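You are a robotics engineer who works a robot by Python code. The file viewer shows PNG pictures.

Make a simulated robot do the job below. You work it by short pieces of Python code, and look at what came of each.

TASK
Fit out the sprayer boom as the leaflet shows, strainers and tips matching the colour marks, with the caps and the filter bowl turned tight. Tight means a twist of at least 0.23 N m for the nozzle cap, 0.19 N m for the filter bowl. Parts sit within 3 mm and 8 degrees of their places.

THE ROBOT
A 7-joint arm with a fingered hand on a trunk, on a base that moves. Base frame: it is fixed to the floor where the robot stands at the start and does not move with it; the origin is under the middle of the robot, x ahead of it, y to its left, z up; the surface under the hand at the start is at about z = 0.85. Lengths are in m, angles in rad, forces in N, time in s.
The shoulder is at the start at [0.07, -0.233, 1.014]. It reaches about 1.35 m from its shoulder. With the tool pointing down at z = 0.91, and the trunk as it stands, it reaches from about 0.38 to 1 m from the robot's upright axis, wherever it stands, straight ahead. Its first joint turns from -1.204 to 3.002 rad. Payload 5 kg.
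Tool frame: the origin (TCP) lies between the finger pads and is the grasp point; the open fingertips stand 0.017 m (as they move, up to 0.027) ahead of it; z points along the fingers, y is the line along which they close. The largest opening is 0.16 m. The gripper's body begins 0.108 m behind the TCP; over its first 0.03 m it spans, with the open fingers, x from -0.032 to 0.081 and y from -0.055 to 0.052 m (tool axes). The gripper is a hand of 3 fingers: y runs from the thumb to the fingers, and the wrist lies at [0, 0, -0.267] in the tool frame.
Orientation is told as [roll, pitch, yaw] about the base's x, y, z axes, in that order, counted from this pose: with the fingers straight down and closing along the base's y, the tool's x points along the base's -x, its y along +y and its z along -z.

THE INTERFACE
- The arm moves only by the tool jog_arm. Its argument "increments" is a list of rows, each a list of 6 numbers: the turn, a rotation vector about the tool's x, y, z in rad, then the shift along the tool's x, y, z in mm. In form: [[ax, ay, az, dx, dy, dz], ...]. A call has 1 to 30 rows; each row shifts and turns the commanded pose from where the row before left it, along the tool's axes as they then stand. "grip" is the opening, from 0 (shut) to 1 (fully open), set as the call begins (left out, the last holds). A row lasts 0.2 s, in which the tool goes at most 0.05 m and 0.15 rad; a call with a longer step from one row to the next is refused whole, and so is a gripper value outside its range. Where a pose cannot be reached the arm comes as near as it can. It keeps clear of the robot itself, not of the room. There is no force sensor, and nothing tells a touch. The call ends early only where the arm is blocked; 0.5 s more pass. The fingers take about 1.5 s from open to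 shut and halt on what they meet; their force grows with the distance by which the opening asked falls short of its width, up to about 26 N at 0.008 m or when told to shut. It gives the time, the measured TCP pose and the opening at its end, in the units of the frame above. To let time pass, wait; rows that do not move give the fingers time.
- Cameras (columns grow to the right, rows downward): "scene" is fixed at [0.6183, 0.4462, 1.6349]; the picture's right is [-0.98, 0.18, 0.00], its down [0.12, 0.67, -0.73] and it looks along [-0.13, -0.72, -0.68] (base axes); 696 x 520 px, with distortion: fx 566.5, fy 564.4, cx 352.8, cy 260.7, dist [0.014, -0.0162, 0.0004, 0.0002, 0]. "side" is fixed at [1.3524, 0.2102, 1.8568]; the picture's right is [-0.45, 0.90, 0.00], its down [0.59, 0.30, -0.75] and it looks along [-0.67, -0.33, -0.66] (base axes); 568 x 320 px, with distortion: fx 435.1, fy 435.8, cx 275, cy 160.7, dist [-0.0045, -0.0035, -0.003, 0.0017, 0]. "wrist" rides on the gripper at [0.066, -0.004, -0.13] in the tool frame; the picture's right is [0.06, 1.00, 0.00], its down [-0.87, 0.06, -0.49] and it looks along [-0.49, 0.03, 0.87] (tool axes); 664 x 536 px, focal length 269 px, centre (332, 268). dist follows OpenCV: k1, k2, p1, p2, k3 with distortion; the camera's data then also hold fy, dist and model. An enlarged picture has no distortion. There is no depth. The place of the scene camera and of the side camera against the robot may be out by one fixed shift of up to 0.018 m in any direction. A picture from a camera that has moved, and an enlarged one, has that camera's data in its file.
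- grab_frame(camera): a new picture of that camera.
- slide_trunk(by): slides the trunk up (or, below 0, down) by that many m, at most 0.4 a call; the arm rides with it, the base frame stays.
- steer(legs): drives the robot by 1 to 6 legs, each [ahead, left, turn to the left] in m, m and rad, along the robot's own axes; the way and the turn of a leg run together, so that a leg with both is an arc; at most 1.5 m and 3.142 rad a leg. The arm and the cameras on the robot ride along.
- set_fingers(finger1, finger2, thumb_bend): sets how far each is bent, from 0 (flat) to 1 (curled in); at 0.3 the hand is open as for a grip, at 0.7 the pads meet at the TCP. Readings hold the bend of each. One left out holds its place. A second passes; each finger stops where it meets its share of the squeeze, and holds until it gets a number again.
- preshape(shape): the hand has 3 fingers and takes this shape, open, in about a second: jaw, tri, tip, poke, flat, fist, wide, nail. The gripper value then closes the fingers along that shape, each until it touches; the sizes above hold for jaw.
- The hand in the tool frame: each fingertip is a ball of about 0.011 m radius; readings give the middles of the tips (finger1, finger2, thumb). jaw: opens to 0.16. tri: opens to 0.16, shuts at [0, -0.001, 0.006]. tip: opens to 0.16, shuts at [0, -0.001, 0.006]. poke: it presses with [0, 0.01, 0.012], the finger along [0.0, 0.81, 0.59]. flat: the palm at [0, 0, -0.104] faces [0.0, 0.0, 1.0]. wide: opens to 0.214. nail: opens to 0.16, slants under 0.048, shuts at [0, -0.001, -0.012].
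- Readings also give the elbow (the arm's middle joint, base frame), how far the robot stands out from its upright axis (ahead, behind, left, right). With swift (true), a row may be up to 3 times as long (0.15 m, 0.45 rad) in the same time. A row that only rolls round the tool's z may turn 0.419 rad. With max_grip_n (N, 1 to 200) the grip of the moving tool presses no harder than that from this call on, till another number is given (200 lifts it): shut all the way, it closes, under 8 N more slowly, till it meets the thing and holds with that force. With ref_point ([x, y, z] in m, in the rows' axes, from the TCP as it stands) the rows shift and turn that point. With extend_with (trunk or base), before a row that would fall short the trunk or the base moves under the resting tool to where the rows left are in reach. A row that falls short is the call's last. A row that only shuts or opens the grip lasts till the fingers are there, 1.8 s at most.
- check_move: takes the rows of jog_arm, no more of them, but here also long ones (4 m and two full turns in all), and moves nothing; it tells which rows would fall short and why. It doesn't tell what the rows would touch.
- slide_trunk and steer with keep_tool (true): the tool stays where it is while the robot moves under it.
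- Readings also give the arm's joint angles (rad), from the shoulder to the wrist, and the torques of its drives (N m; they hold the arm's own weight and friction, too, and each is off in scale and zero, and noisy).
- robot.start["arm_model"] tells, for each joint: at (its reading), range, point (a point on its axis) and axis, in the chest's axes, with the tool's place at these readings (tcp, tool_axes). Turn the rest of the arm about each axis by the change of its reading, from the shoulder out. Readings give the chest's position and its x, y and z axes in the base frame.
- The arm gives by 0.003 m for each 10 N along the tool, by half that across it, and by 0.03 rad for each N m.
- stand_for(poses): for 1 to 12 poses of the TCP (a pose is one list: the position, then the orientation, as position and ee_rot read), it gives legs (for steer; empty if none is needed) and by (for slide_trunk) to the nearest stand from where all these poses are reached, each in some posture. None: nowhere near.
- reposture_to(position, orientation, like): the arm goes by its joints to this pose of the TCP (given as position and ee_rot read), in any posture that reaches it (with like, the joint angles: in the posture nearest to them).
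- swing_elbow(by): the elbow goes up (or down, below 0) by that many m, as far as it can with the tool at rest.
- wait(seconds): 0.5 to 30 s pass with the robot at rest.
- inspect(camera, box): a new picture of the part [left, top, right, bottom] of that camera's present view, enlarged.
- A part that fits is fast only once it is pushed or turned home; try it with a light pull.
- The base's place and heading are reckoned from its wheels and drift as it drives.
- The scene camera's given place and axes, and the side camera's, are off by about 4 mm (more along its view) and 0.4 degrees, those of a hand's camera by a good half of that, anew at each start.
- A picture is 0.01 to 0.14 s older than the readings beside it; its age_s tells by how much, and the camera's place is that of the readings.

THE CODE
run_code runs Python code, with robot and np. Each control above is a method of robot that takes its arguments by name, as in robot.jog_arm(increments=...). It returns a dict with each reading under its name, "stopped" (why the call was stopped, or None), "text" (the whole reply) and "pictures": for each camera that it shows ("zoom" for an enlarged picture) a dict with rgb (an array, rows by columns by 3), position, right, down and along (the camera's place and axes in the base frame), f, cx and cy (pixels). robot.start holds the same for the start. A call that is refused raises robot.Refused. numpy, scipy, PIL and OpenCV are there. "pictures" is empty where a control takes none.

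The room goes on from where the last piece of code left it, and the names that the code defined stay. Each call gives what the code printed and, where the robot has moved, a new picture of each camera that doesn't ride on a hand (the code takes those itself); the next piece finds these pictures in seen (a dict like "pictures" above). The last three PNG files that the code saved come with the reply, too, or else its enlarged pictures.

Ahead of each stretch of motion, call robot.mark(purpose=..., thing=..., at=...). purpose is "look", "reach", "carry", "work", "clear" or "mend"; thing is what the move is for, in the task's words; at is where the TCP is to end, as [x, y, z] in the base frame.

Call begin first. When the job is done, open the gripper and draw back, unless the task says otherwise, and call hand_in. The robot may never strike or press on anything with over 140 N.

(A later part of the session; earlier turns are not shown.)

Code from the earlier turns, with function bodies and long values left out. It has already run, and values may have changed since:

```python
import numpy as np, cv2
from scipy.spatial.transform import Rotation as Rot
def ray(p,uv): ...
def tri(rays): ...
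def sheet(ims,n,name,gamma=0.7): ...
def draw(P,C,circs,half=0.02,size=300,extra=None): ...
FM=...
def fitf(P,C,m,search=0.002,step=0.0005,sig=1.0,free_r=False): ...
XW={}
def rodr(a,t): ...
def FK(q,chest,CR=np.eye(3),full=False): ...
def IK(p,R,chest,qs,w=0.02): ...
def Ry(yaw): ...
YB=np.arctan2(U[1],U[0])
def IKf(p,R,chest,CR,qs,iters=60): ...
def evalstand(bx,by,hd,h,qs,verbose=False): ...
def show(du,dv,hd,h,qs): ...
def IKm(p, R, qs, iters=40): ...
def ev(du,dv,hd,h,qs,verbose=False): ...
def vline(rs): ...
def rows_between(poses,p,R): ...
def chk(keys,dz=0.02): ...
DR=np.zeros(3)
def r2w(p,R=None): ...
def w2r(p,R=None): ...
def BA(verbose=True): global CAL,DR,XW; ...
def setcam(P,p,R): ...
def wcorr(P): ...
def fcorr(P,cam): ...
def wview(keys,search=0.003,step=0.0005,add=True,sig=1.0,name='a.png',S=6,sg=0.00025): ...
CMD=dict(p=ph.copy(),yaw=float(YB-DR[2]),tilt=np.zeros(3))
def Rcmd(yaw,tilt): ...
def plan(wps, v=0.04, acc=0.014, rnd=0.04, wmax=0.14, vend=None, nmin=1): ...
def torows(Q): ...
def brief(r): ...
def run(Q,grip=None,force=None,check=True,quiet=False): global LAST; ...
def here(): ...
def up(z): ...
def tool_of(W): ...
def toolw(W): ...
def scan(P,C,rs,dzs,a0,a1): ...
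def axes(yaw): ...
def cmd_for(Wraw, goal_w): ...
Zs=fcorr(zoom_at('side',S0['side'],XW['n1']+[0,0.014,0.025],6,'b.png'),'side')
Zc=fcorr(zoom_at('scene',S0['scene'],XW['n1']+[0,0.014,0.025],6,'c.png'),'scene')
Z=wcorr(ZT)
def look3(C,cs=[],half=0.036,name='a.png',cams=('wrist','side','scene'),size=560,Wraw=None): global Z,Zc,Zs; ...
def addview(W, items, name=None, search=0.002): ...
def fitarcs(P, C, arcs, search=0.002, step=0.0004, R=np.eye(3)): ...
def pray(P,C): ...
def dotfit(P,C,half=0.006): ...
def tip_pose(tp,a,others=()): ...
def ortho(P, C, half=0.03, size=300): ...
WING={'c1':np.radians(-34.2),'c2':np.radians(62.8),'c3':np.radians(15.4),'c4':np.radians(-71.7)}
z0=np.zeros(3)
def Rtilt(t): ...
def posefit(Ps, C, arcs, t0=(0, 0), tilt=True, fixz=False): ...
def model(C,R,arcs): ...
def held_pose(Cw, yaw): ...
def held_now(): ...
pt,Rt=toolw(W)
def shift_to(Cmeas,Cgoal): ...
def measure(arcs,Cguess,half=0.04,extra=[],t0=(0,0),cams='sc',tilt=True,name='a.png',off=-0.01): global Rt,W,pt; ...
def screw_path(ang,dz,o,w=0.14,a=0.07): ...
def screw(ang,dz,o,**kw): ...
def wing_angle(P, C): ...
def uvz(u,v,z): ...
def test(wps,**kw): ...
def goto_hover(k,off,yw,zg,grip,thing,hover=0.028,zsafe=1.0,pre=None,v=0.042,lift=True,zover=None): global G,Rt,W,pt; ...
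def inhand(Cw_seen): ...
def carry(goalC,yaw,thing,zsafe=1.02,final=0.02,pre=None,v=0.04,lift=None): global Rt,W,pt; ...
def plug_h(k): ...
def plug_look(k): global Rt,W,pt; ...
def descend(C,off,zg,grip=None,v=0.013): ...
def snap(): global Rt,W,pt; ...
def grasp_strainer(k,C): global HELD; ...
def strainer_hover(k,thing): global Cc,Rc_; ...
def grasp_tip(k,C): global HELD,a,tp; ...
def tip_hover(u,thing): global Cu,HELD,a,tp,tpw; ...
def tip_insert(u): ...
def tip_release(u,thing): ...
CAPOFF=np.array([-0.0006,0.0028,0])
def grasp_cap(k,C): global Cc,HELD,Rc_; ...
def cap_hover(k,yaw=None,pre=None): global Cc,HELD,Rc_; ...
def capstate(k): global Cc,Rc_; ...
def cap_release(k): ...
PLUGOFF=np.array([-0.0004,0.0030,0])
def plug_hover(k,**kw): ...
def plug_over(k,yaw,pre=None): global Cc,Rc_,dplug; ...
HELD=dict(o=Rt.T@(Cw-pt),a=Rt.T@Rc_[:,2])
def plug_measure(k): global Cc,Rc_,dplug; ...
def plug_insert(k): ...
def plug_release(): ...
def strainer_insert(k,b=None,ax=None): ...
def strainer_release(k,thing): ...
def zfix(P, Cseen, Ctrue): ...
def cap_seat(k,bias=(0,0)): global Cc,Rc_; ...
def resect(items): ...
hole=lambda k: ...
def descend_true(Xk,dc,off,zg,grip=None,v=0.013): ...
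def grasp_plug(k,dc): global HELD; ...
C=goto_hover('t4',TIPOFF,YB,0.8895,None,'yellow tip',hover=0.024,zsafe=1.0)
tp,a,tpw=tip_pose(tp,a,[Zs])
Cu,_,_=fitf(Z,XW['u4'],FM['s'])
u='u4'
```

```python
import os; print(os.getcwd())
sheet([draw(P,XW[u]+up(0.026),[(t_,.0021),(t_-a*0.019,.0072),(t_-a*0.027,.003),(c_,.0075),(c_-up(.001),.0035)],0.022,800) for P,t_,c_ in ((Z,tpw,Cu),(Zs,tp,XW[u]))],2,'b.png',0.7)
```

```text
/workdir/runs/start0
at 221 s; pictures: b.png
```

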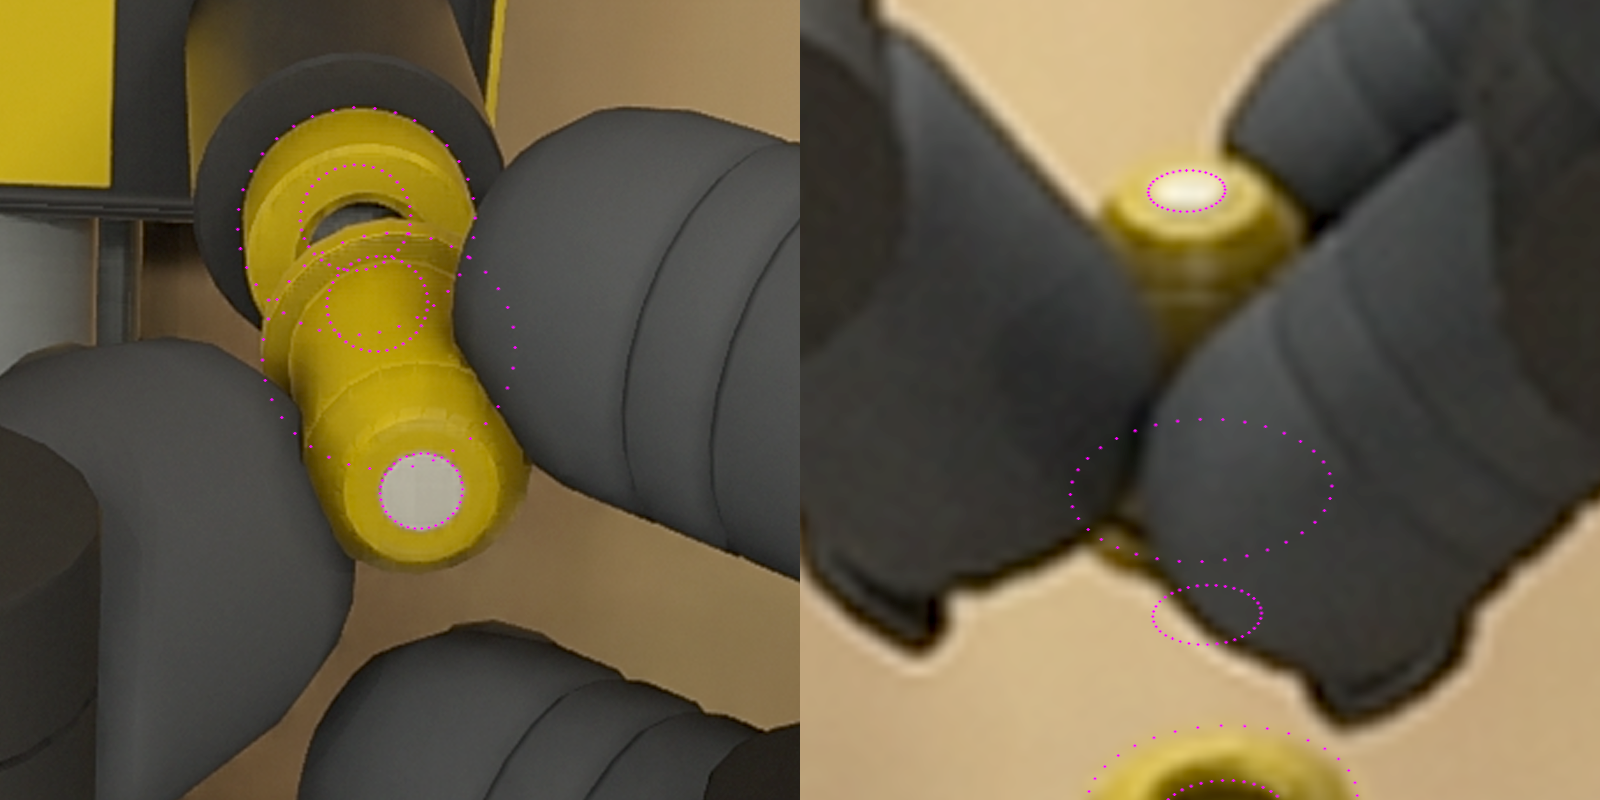

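```python
print(FM)
U3=np.array([np.cos(YB),np.sin(YB),0]); V3=np.array([-np.sin(YB),np.cos(YB),0])
fl=fitarcs(Z,tpw-a*0.019-U3*0.0015,[(0.0072,0,0,-1.5,1.5),(0.0072,-0.002,0,-1.2,1.2),(0.0056,0,0,-1.2,1.2)],0.0008)
a2=(tpw-fl)/np.linalg.norm(tpw-fl); print('axis U,V',a2@U3,a2@V3)
Cu2,_,_=fitf(Z,Cu+U3*0.002,FM['s'],0.001); print('Cu2-XW',np.round((Cu2-XW[u])*1000,1))
print('spigot(tri)',np.round((tp-a2*0.026-XW[u])*1000,1),'spigot(wrist)',np.round((tpw-a2*0.026-Cu2)*1000,1))
sheet([draw(P,XW[u]+up(0.026),[(t_,.0021),(t_-a2*0.019,.0072),(t_-a2*0.021,.0072),(t_-a2*0.027,.003),(c_,.0072),(c_-up(.008),.0075),(c_-up(.001),.0035)],0.022,800) for P,t_,c_ in ((Z,tpw,Cu2),(Zs,tp,XW[u]))],2,'a.png',0.7)
```

```text
{'n': [(0.0104, -0.0002, 0), (0.0067, 0, 0), (0.0055, -0.0012, 1)], 'p': [(0.0119, -0.0002, 0), (0.0072, 0, 0), (0.006, -0.0012, 1)], 's': [(0.0074, -0.0002, 0), (0.0045, 0, 0), (0.0035, -0.001, 1)], 't': [(0.0021, 0, -1)], 'c': [(0.0147, 0, 0), (0.0065, 0, 1)], 'g': [(0.01025, 0, 0)], 'u': [(0.0074, -0.0002, 0), (0.0045, 0, 0), (0.0035, -0.001, 1)]}
axis U,V 0.022217372911493137 0.07021086733589924
Cu2-XW [1.3 0.8 0. ]
spigot(tri) [ 0.1 -2.3 13.1] spigot(wrist) [-1.2 -3.1 13.1]
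at 221 s; pictures: a.png
```

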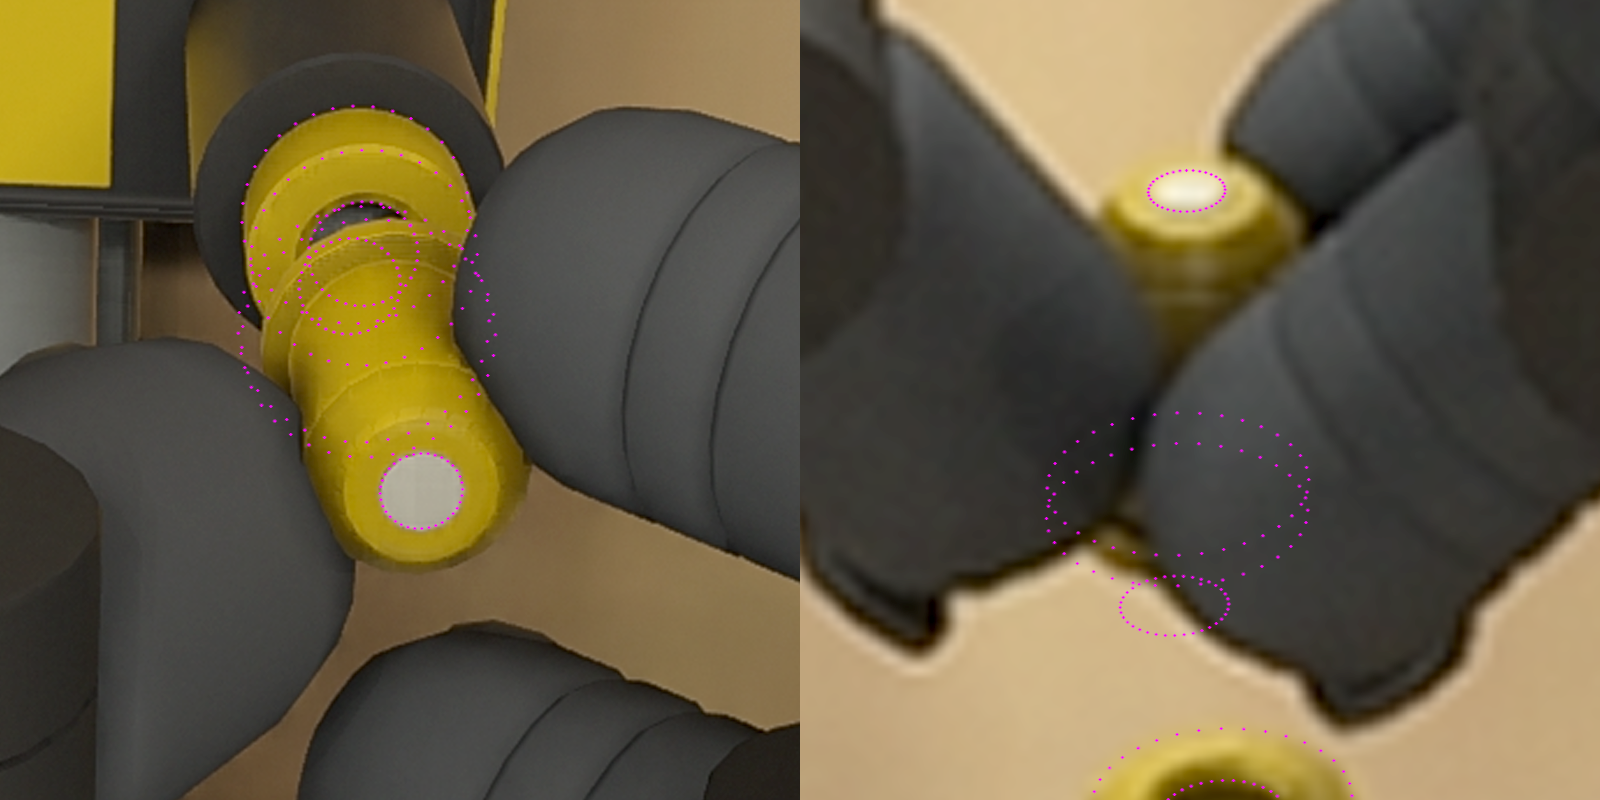

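```python
fl2=fitarcs(Z,fl+V3*0.0013-U3*0.0003,[(0.0072,0,0,-1.5,1.5),(0.0072,-0.002,0,-1.2,1.2),(0.0056,0,0,-1.2,1.2)],0.0004)
a2=(tpw-fl2)/np.linalg.norm(tpw-fl2); print('axis U,V',a2@U3,a2@V3)
print('spigot(tri)',np.round((tp-a2*0.026-XW[u])*1000,1),'spigot(wrist)',np.round((tpw-a2*0.026-Cu2)*1000,1))
sheet([draw(P,XW[u]+up(0.026),[(t_,.0021),(t_-a2*0.019,.0072),(t_-a2*0.019,.0056),(t_-a2*0.021,.0072),(t_-a2*0.027,.003),(c_,.0072)],0.022,800) for P,t_,c_ in ((Z,tpw,Cu2),(Zs,tp,XW[u]))],2,'b.png',0.7)
```

```text
axis U,V 0.023610187335552417 0.01423318687086918
spigot(tri) [-0.8 -1.1 13. ] spigot(wrist) [-2.1 -1.9 13. ]
at 221 s; pictures: b.png
```

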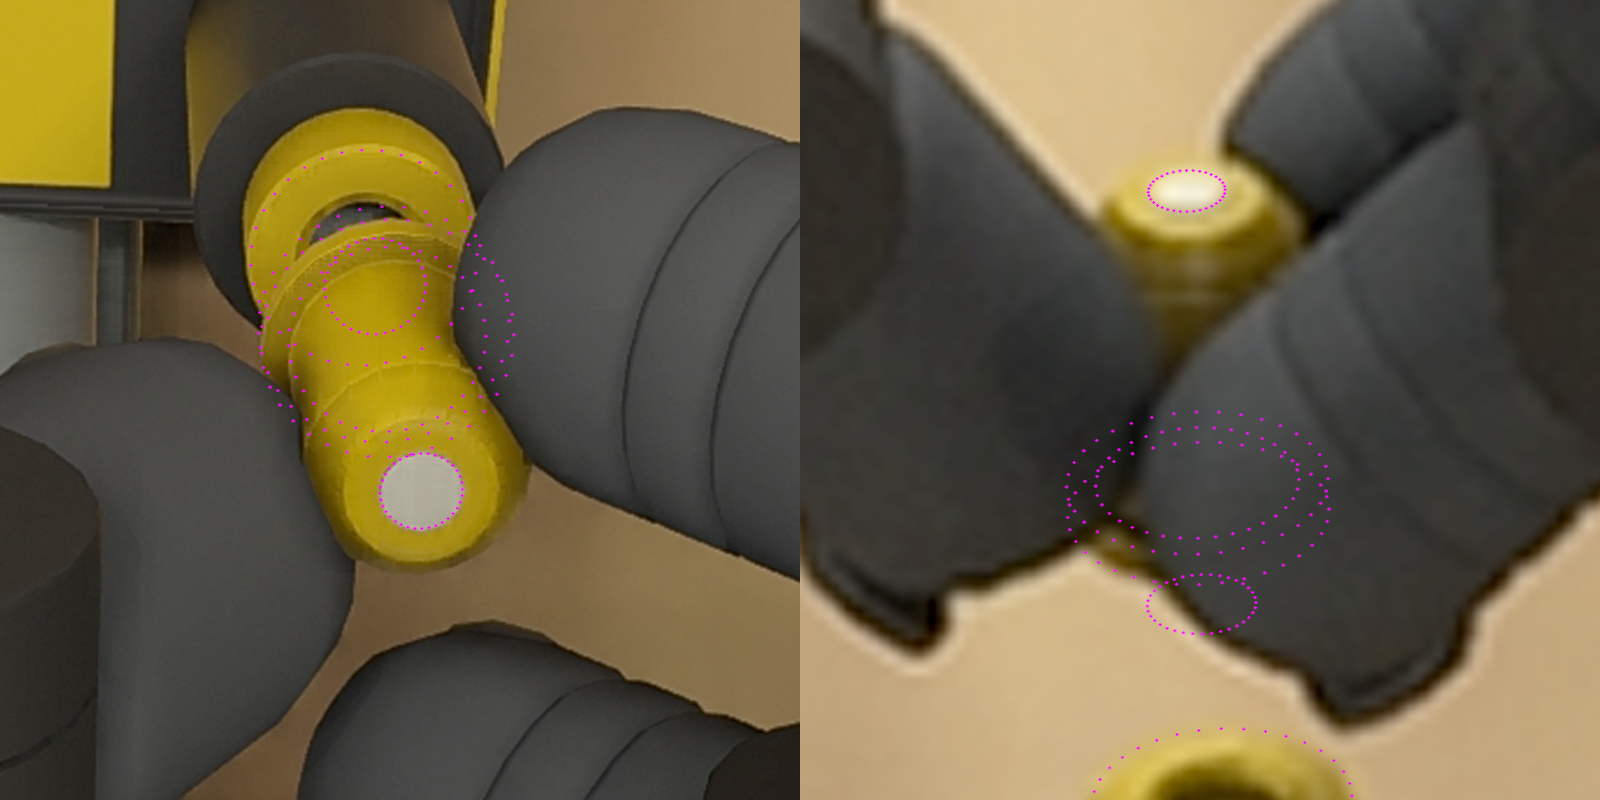

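```python
Z2=dict(Z); Z2['position']=np.array(Z['position'])-(Cu2-XW[u])
uv=dotfit(Z,tpw)
t2,e=tri([ray(Z2,uv),ray(Zs,dotfit(Zs,tp))]); print(np.round((t2-XW[u])*1000,2),e)
print('spigot',np.round((t2-a2*0.026-XW[u])*1000,2))
sheet([draw(P,t2,[(t2,.0021),(tp,.0021)],0.012,500) for P in (Z2,Zs,Zc)],3,'a.png',0.7)
```

```text
[-1.51 -1.03 38.29] [6.206876555490077e-05, 6.206876555496075e-05]
spigot [-1.8  -1.68 12.3 ]
at 221 s; pictures: a.png
```

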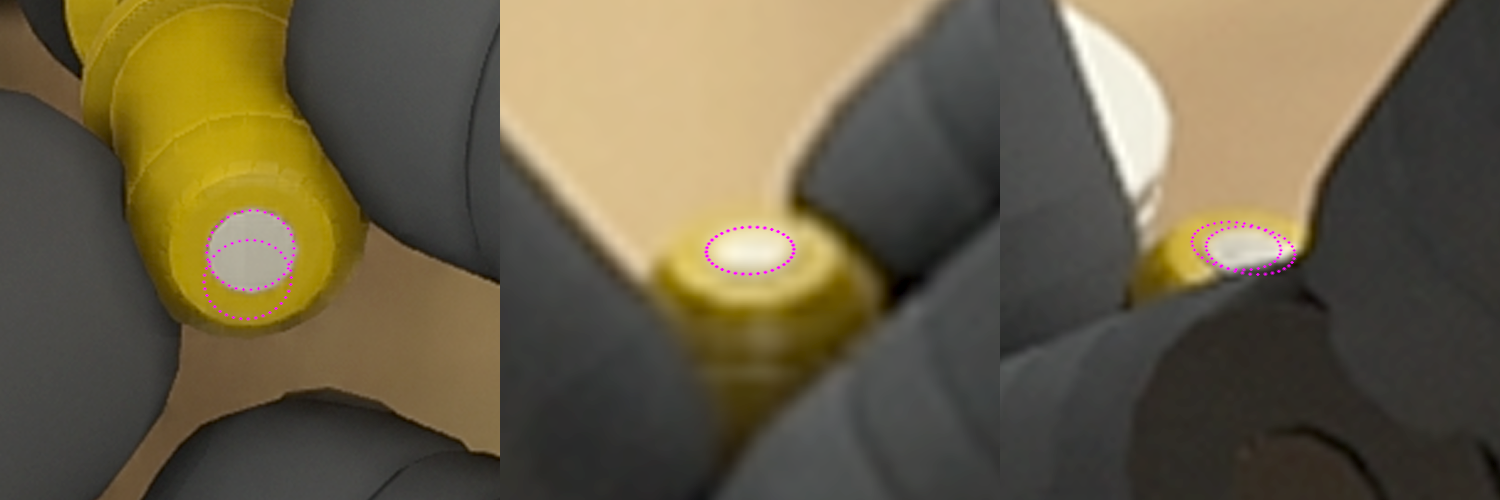

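```python
tp=t2.copy(); tpw=t2.copy(); a=a2.copy(); Cu=XW['u4'].copy()
r=tip_insert('u4')
```

```text
t 222.0 stop None err [-1.1 -0.7 -1. ] rot [0.061, 0.003, 0.612] w 0.002 bend [0.68, 0.71, 0.7] 
   tips [[0.0147, 0.0151, 0.0059], [-0.0144, 0.0086, 0.0048], [0.0002, -0.0103, 0.005]] 
   q [1.138, 1.967, -1.745, 1.686, -1.037, 0.117, -1.086] tq [-6.17, 34.1, 12.16, -1.6, -0.04, 0.19, 0.12] trunk [-0.89, 0.05]
    ["joints allow a turn about the tool's z of: [4.189, -1.92]"]
top vs seat [1.9 2.3 0.8] 0.59
at 222 s; pictures: scene, side, a.png
```

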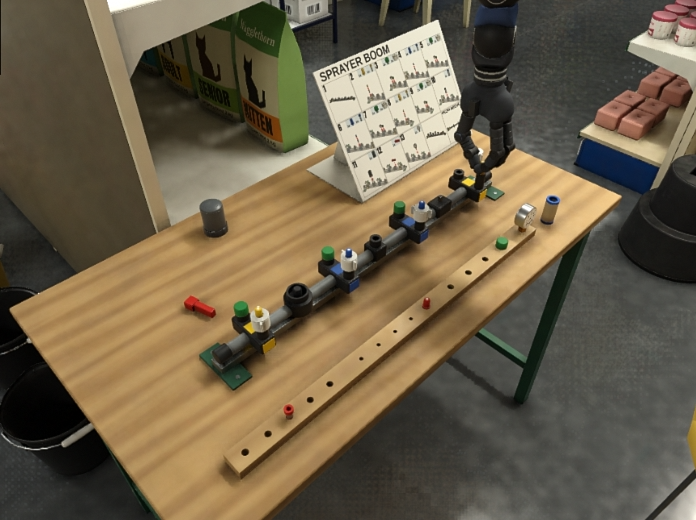

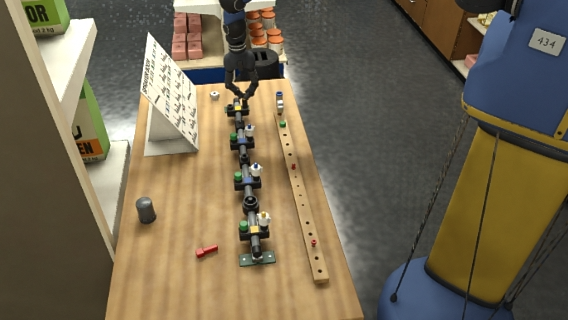

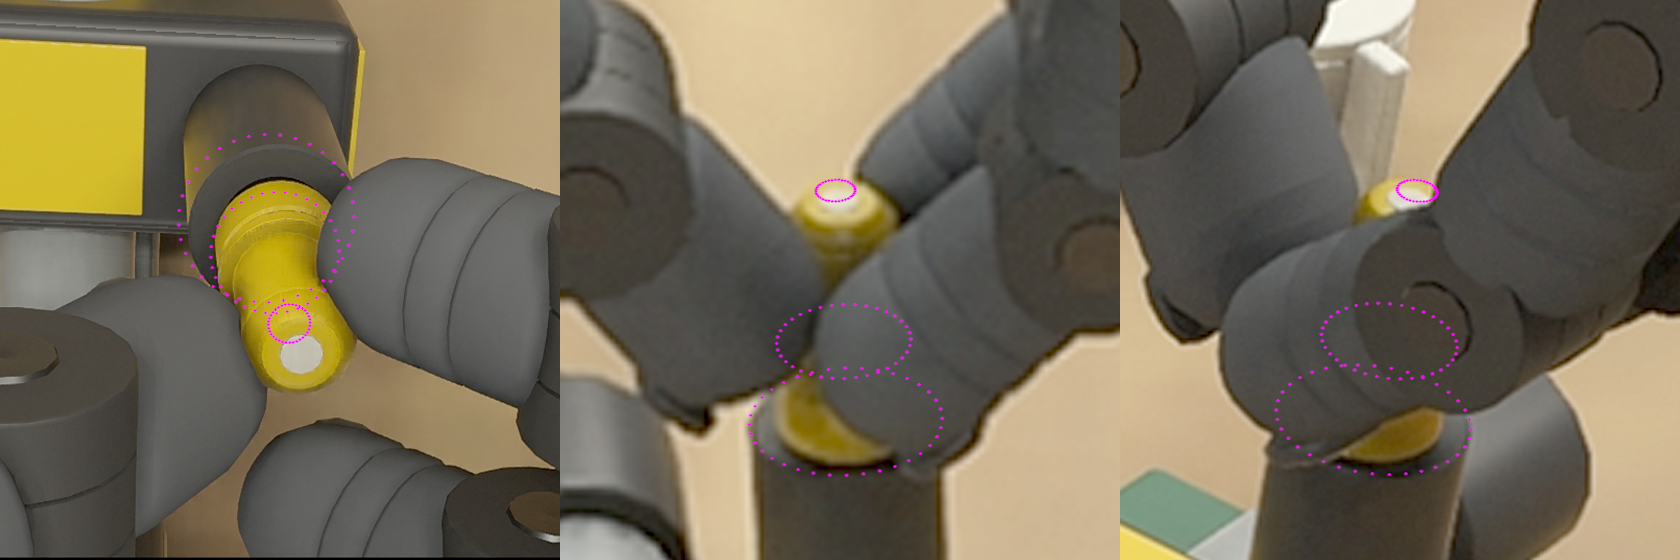

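```python
r=tip_release('u4','yellow tip')
```

```text
t 223.3 stop None err [-1.  -0.9 -1. ] rot [0.061, 0.004, 0.612] w 0.0322 bend [0.62, 0.62, 0.62] 
   tips [[0.0151, 0.0273, 0.0064], [-0.0149, 0.0262, 0.0061], [0.0, -0.0285, 0.0052]] 
   q [1.138, 1.967, -1.745, 1.686, -1.035, 0.117, -1.086] tq [-4.8, 34.35, 12.06, -1.75, -0.04, 0.14, 0.11] trunk [-0.89, 0.05]
    ["joints allow a turn about the tool's z of: [4.189, -1.92]"]
top vs seat [1.7 1.4 0.1] vs nozzle [ 1.7  1.7 29.4] 0.74
at 223 s; pictures: scene, side, b.png
```

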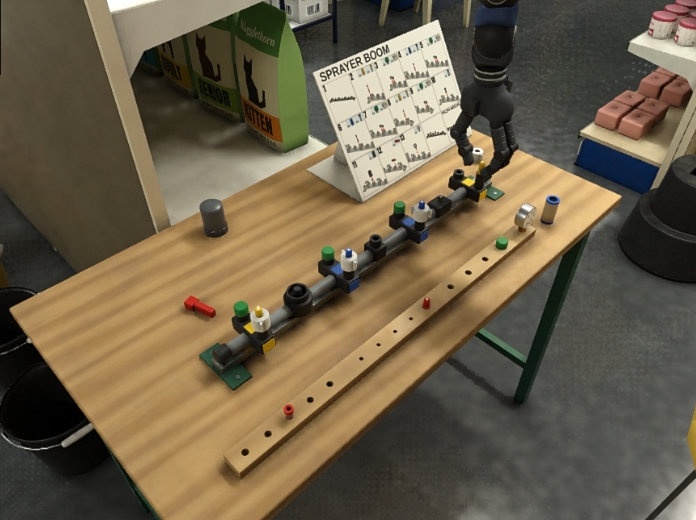

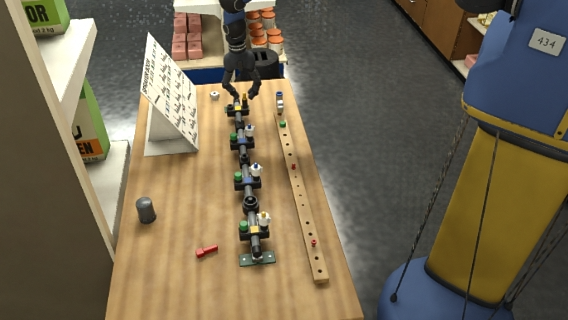

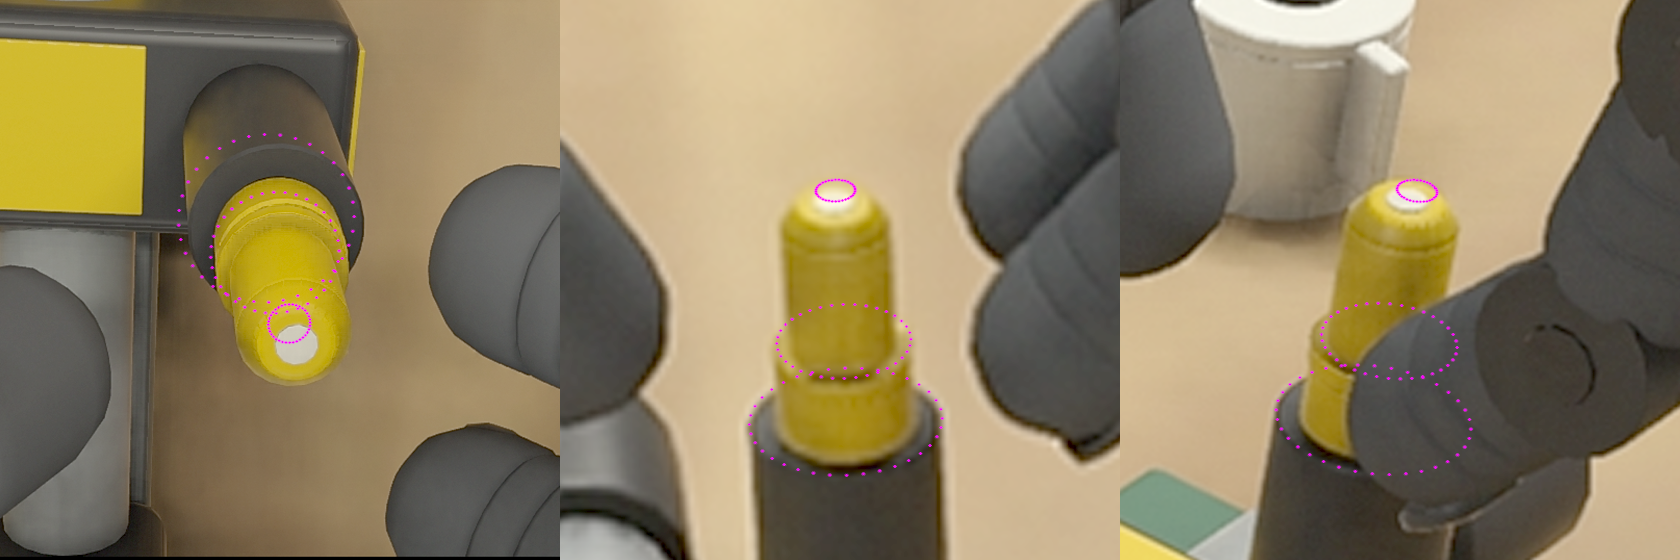

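```python
print(WING,CAPOFF,PLUGOFF,DR)
t,e=tri([ray(P,dotfit(P,XW['u4']+up(0.021),0.005)) for P in (Zs,Zc)]); print(np.round((t-XW['n4'])*1000,1),e)
look3(XW['c4']-up(0.008),[(XW['c4'],.0147),(XW['c4'],.0065)],0.04,cams=('side','scene'))
```

```text
{'c1': np.float64(-0.5969026041820608), 'c2': np.float64(1.096066770252439), 'c3': np.float64(0.26878070480712674), 'c4': np.float64(-1.2514010736799344)} [-0.0006  0.0028  0.    ] [-0.0004  0.003   0.    ] [ 0.0005  0.003  -0.0011]
[ 0.8  0.2 28.3] [2.4161792766675268e-05, 2.4161792766390363e-05]
at 223 s; pictures: a.png
```

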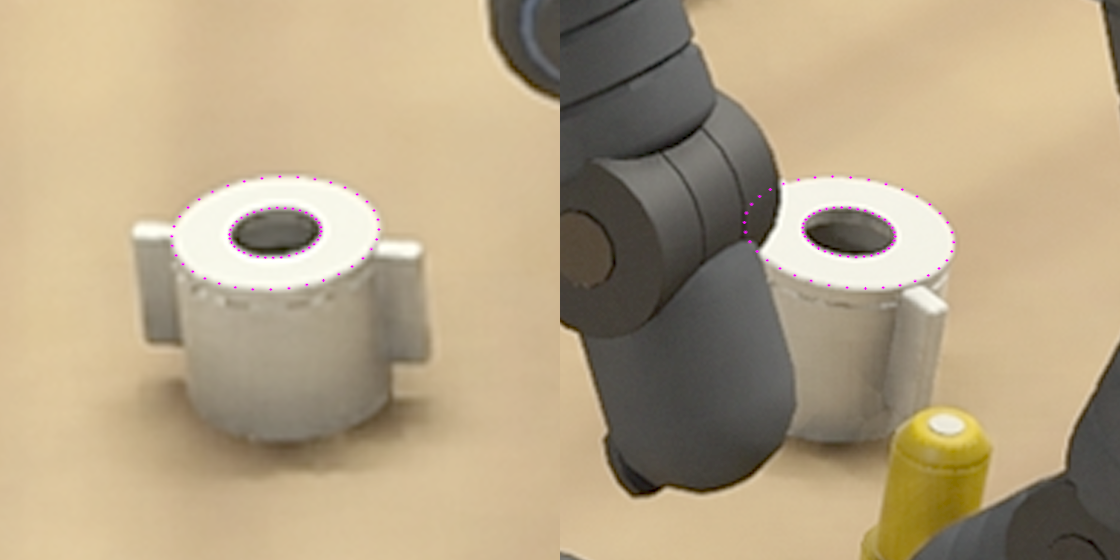

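```python
Sc=fcorr(seen['scene'],'scene') if 'scene' in seen else None
Sc=fcorr(robot.grab_frame(camera='scene')['pictures']['scene'],'scene'); Sd=fcorr(robot.grab_frame(camera='side')['pictures']['side'],'side')
def UV(p): return np.round([p@U3,p@V3,p[2]],4)
for a_,b_ in (((313,70),(141,94)),((438,20),(148,33)),((361,198),(198,150))):
    p,e=tri([ray(Sc,np.array(a_,float)),ray(Sd,np.array(b_,float))]); print(UV(p),e)
yw=WING['c4']+np.pi
G=XW['c4']-Ry(yw)@CAPOFF; G[2]=0.873; c=w2r(G)
print(test([(np.r_[CMD['p'][:2],1.015],CMD['yaw'],z0),(np.r_[c[:2],0.98],yw,z0),(c,yw,z0)]))
```

```text
[ 0.0175 -0.8639  1.1156] [0.006598388877356109, 0.006598388877356511]
[-0.4099 -0.8734  1.112 ] [0.0005326759919199692, 0.0005326759919202621]
[ 0.0192 -0.7153  0.8663] [0.0029292168431809987, 0.0029292168431809228]
every row is in reach
at 223 s; pictures: scene, side
```

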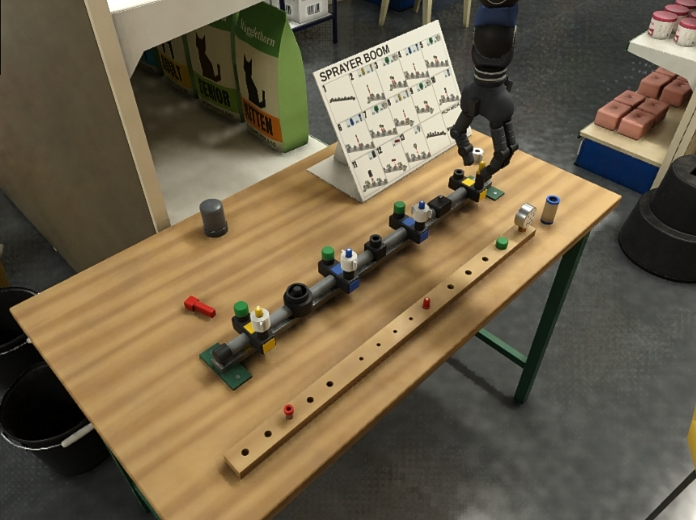

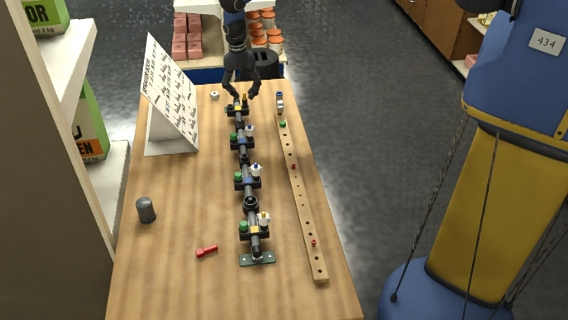

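```python
C=goto_hover('c4',CAPOFF,yw,0.8730,0.27,'nozzle cap',hover=0.03,zsafe=1.0,zover=0.96)
print(wing_angle(Z,C),np.degrees(CMD['yaw']))
```

```text
rows 15
t 227.0 stop None err [ 0.  -1.9  0.8] rot [0.002, -0.001, 1.89] w 0.0434 bend [0.59, 0.59, 0.59] 
   tips [[0.0152, 0.0321, 0.0063], [-0.0146, 0.0327, 0.0058], [-0.0002, -0.0341, 0.0045]] 
   q [0.894, 1.745, -1.845, 1.117, -0.709, 0.461, -2.522] tq [0.34, 57.44, 6.27, -9.5, 0.25, 0.07, 0.14] trunk [-0.89, 0.05]
    ["joints allow a turn about the tool's z of: [6.109, -0.524]"]
seen-model [ 1.21 -1.1   0.  ] in tool [-1.62  3.11 23.49] tool-goal [ 1.9  -1.95 27.22]
109.0 108.36453636750096
at 227 s; pictures: scene, side, a.png
```

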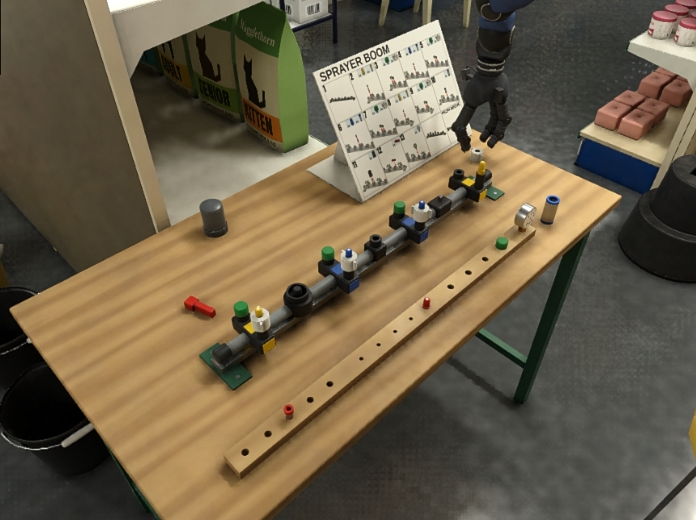

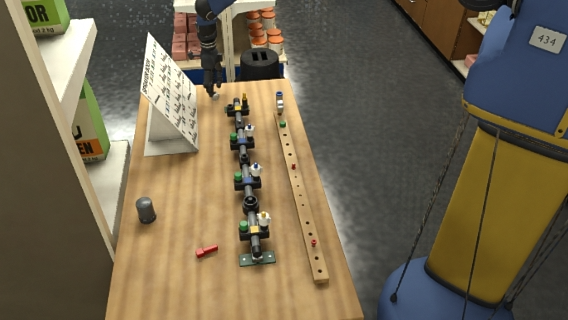

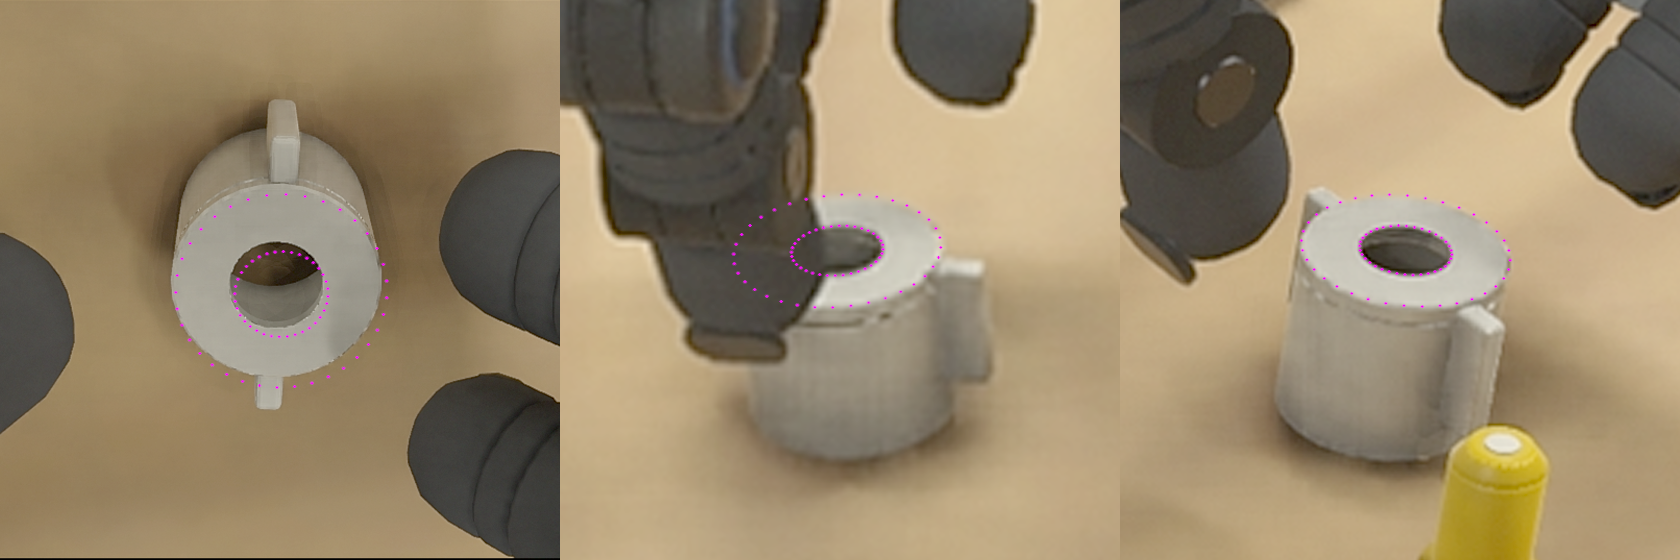

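```python
grasp_cap('c4',C)
```

```text
corr [-0.7   0.85] zerr -1.0
t 228.3 stop None err [-1.8 -1.2 -1.2] rot [0.002, -0.001, 1.89] w 0.0434 bend [0.59, 0.59, 0.59] 
   tips [[0.0152, 0.0321, 0.0063], [-0.0146, 0.0327, 0.0058], [-0.0002, -0.0341, 0.0045]] 
   q [0.876, 1.707, -1.906, 1.091, -0.627, 0.482, -2.471] tq [1.44, 58.74, 5.67, -9.35, 0.31, 0.0, 0.11] trunk [-0.89, 0.05]
    ["joints allow a turn about the tool's z of: [6.109, -0.524]"]
t 229.9 stop None err [-1.4 -1.4 -1.1] rot [0.002, -0.001, 1.89] w 0.0188 bend [0.66, 0.65, 0.65] 
   tips [[0.0148, 0.0195, 0.0065], [-0.0145, 0.0199, 0.0065], [-0.0004, -0.0211, 0.0053]] 
   q [0.876, 1.707, -1.904, 1.091, -0.625, 0.48, -2.471] tq [1.61, 59.11, 6.09, -9.99, 0.03, -0.07, 0.11] trunk [-0.89, 0.05]
    ["joints allow a turn about the tool's z of: [6.109, -0.524]"]
moved [-0.5 -0.4  0. ] axis [-0.008  -0.0077  0.9999] in tool [-0.5  2.  -4.4] wing-hand 0.13546363249903948
at 230 s; pictures: scene, side, a.png
```

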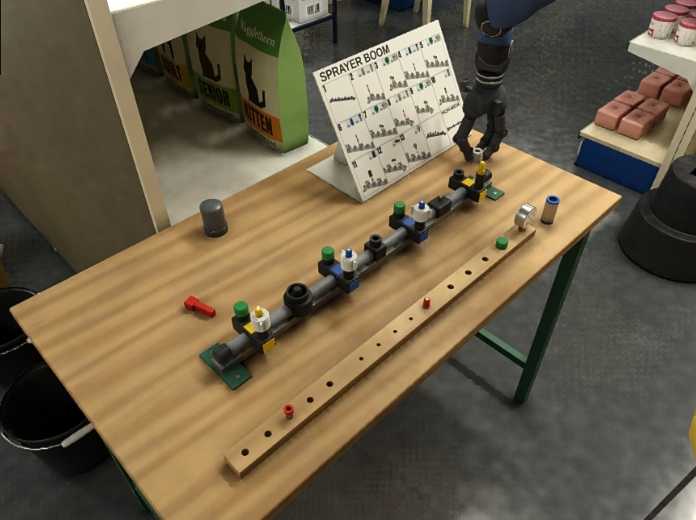

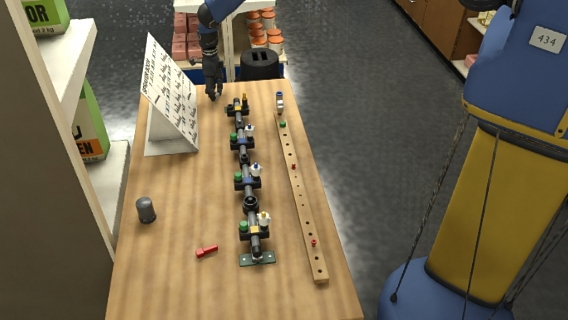

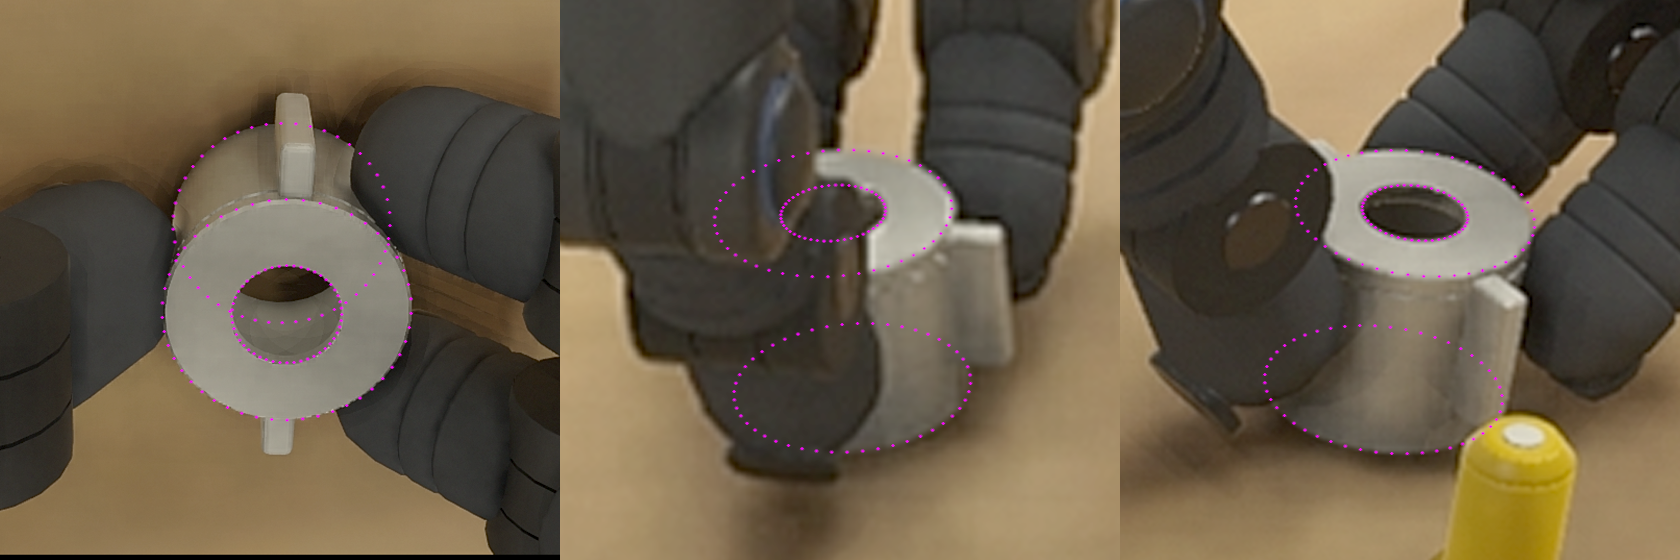

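```python
cap_hover('n4',CMD['yaw'])
```

```text
rows 14
t 233.0 stop None err [-1.7 -0.8  2.5] rot [0.002, -0.001, 1.89] w 0.0183 bend [0.66, 0.65, 0.65] 
   tips [[0.0151, 0.0188, 0.0077], [-0.0145, 0.0199, 0.0065], [-0.0004, -0.0211, 0.0053]] 
   q [0.953, 1.995, -1.686, 1.733, -0.86, 0.129, -2.32] tq [-5.22, 47.68, 10.56, -3.29, 0.21, -0.06, 0.03] trunk [-0.89, 0.05]
    ["joints allow a turn about the tool's z of: [5.585, -0.698]"]
cap [-1.3 -0.8 34.9] axis [-0.0275 -0.0004  0.9996] pred [-0.4 -0.4 35.4]
at 233 s; pictures: scene, side, a.png
```

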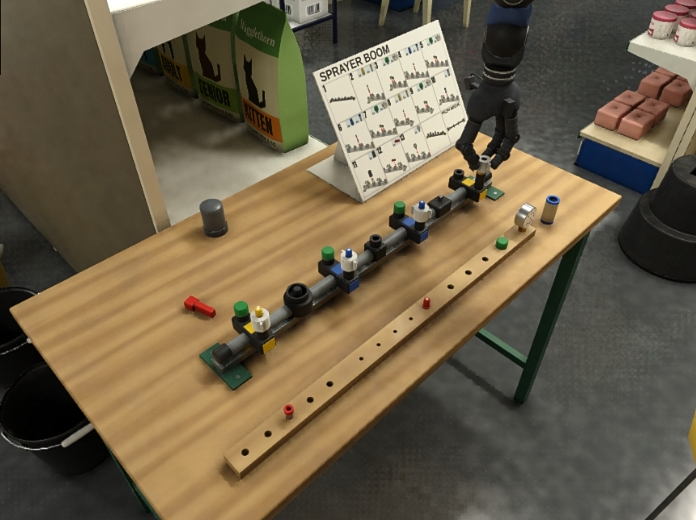

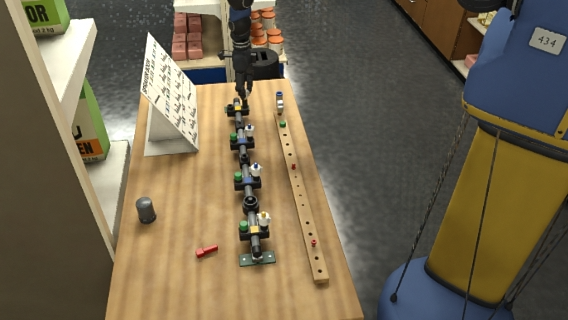

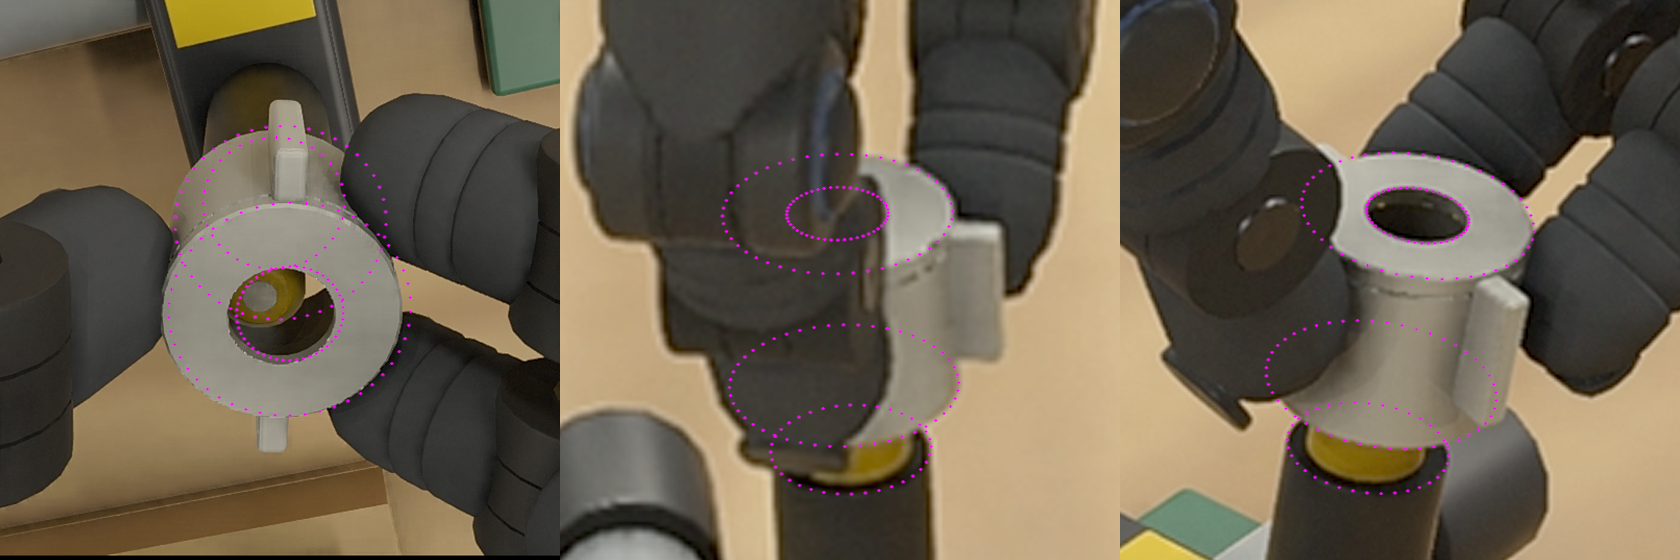

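```python
Rc_=Rot.from_rotvec([0.004,-0.008,0]).as_matrix(); print(Rc_[:,2])
cap_seat('n4',bias=(0.0001,0))
```

```text
[-0.008 -0.004  1.   ]
t 234.2 stop None err [-2.  -0.7  1.8] rot [0.002, -0.001, 1.89] w 0.0187 bend [0.66, 0.65, 0.65] 
   tips [[0.0151, 0.0188, 0.0077], [-0.0145, 0.0199, 0.0065], [-0.0004, -0.0211, 0.0053]] 
   q [0.97, 1.974, -1.726, 1.719, -0.834, 0.117, -2.318] tq [-5.79, 42.61, 9.36, -1.98, 0.55, 0.53, 0.29] trunk [-0.89, 0.05]
    ["joints allow a turn about the tool's z of: [5.585, -0.698]"]
cap [ 0.1  0.3 15.8] in tool [-0.3  1.8 -4.8] wing 108.0 side 8.5 hand 108.3 cmd 108.3 wing-hand -0.3
at 234 s; pictures: scene, side, a.png
```

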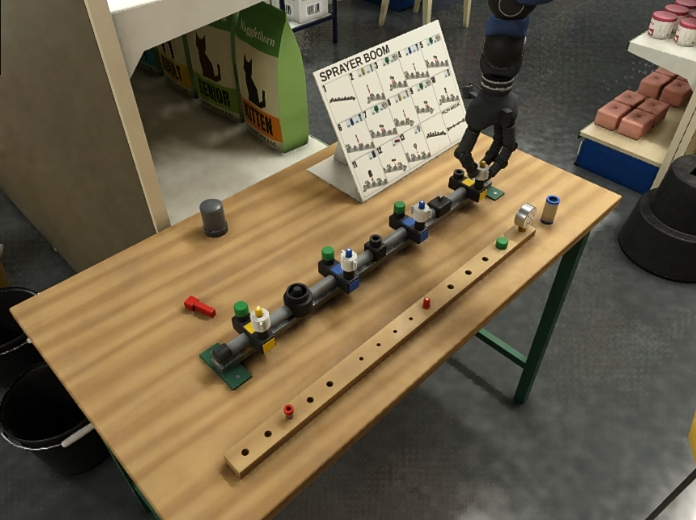

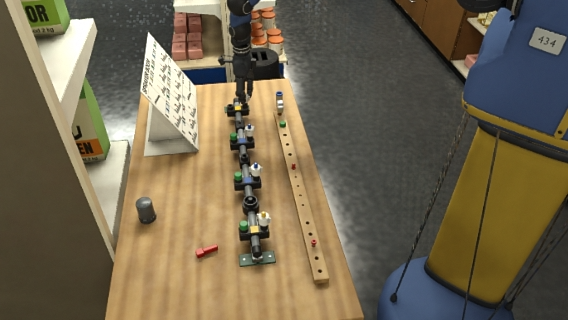

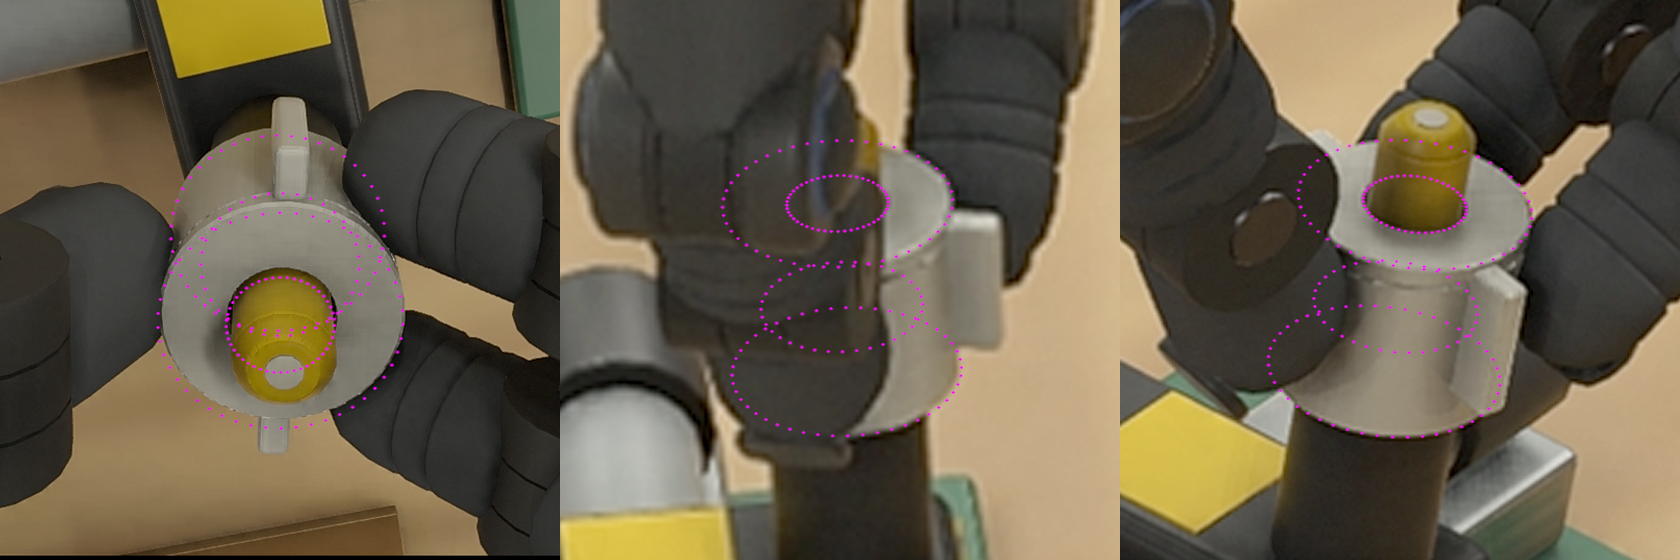

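```python
robot.mark(purpose='work',thing='nozzle cap',at=list(map(float,CMD['p']-up(0.0018))))
screw(np.radians(122),-0.0018,np.array([-0.0005,0.0021,-0.004]),grip=0,force=200)
capstate('n4')
```

```text
t 236.6 stop None err [-4.9  0.4  1.9] rot [0.005, 0.0, -0.229] w 0.0186 bend [0.7, 0.65, 0.65] 
   tips [[0.0155, 0.0131, 0.0052], [-0.0153, 0.0204, 0.0063], [-0.0002, -0.0211, 0.0037]] 
   q [1.297, 2.002, -1.881, 1.689, -1.004, 0.047, -0.293] tq [-4.63, 17.79, 14.36, 2.13, 2.12, 2.3, 0.68] trunk [-0.89, 0.05]
    ["joints allow a turn about the tool's z of: [3.316, -2.793]"]
cap [-0.2 -0.3 13.5] in tool [-4.7  1.7 -4.3] wing 19.0 side 165.5 hand -13.0 cmd -13.7 wing-hand 32.0
at 237 s; pictures: scene, side, a.png
```

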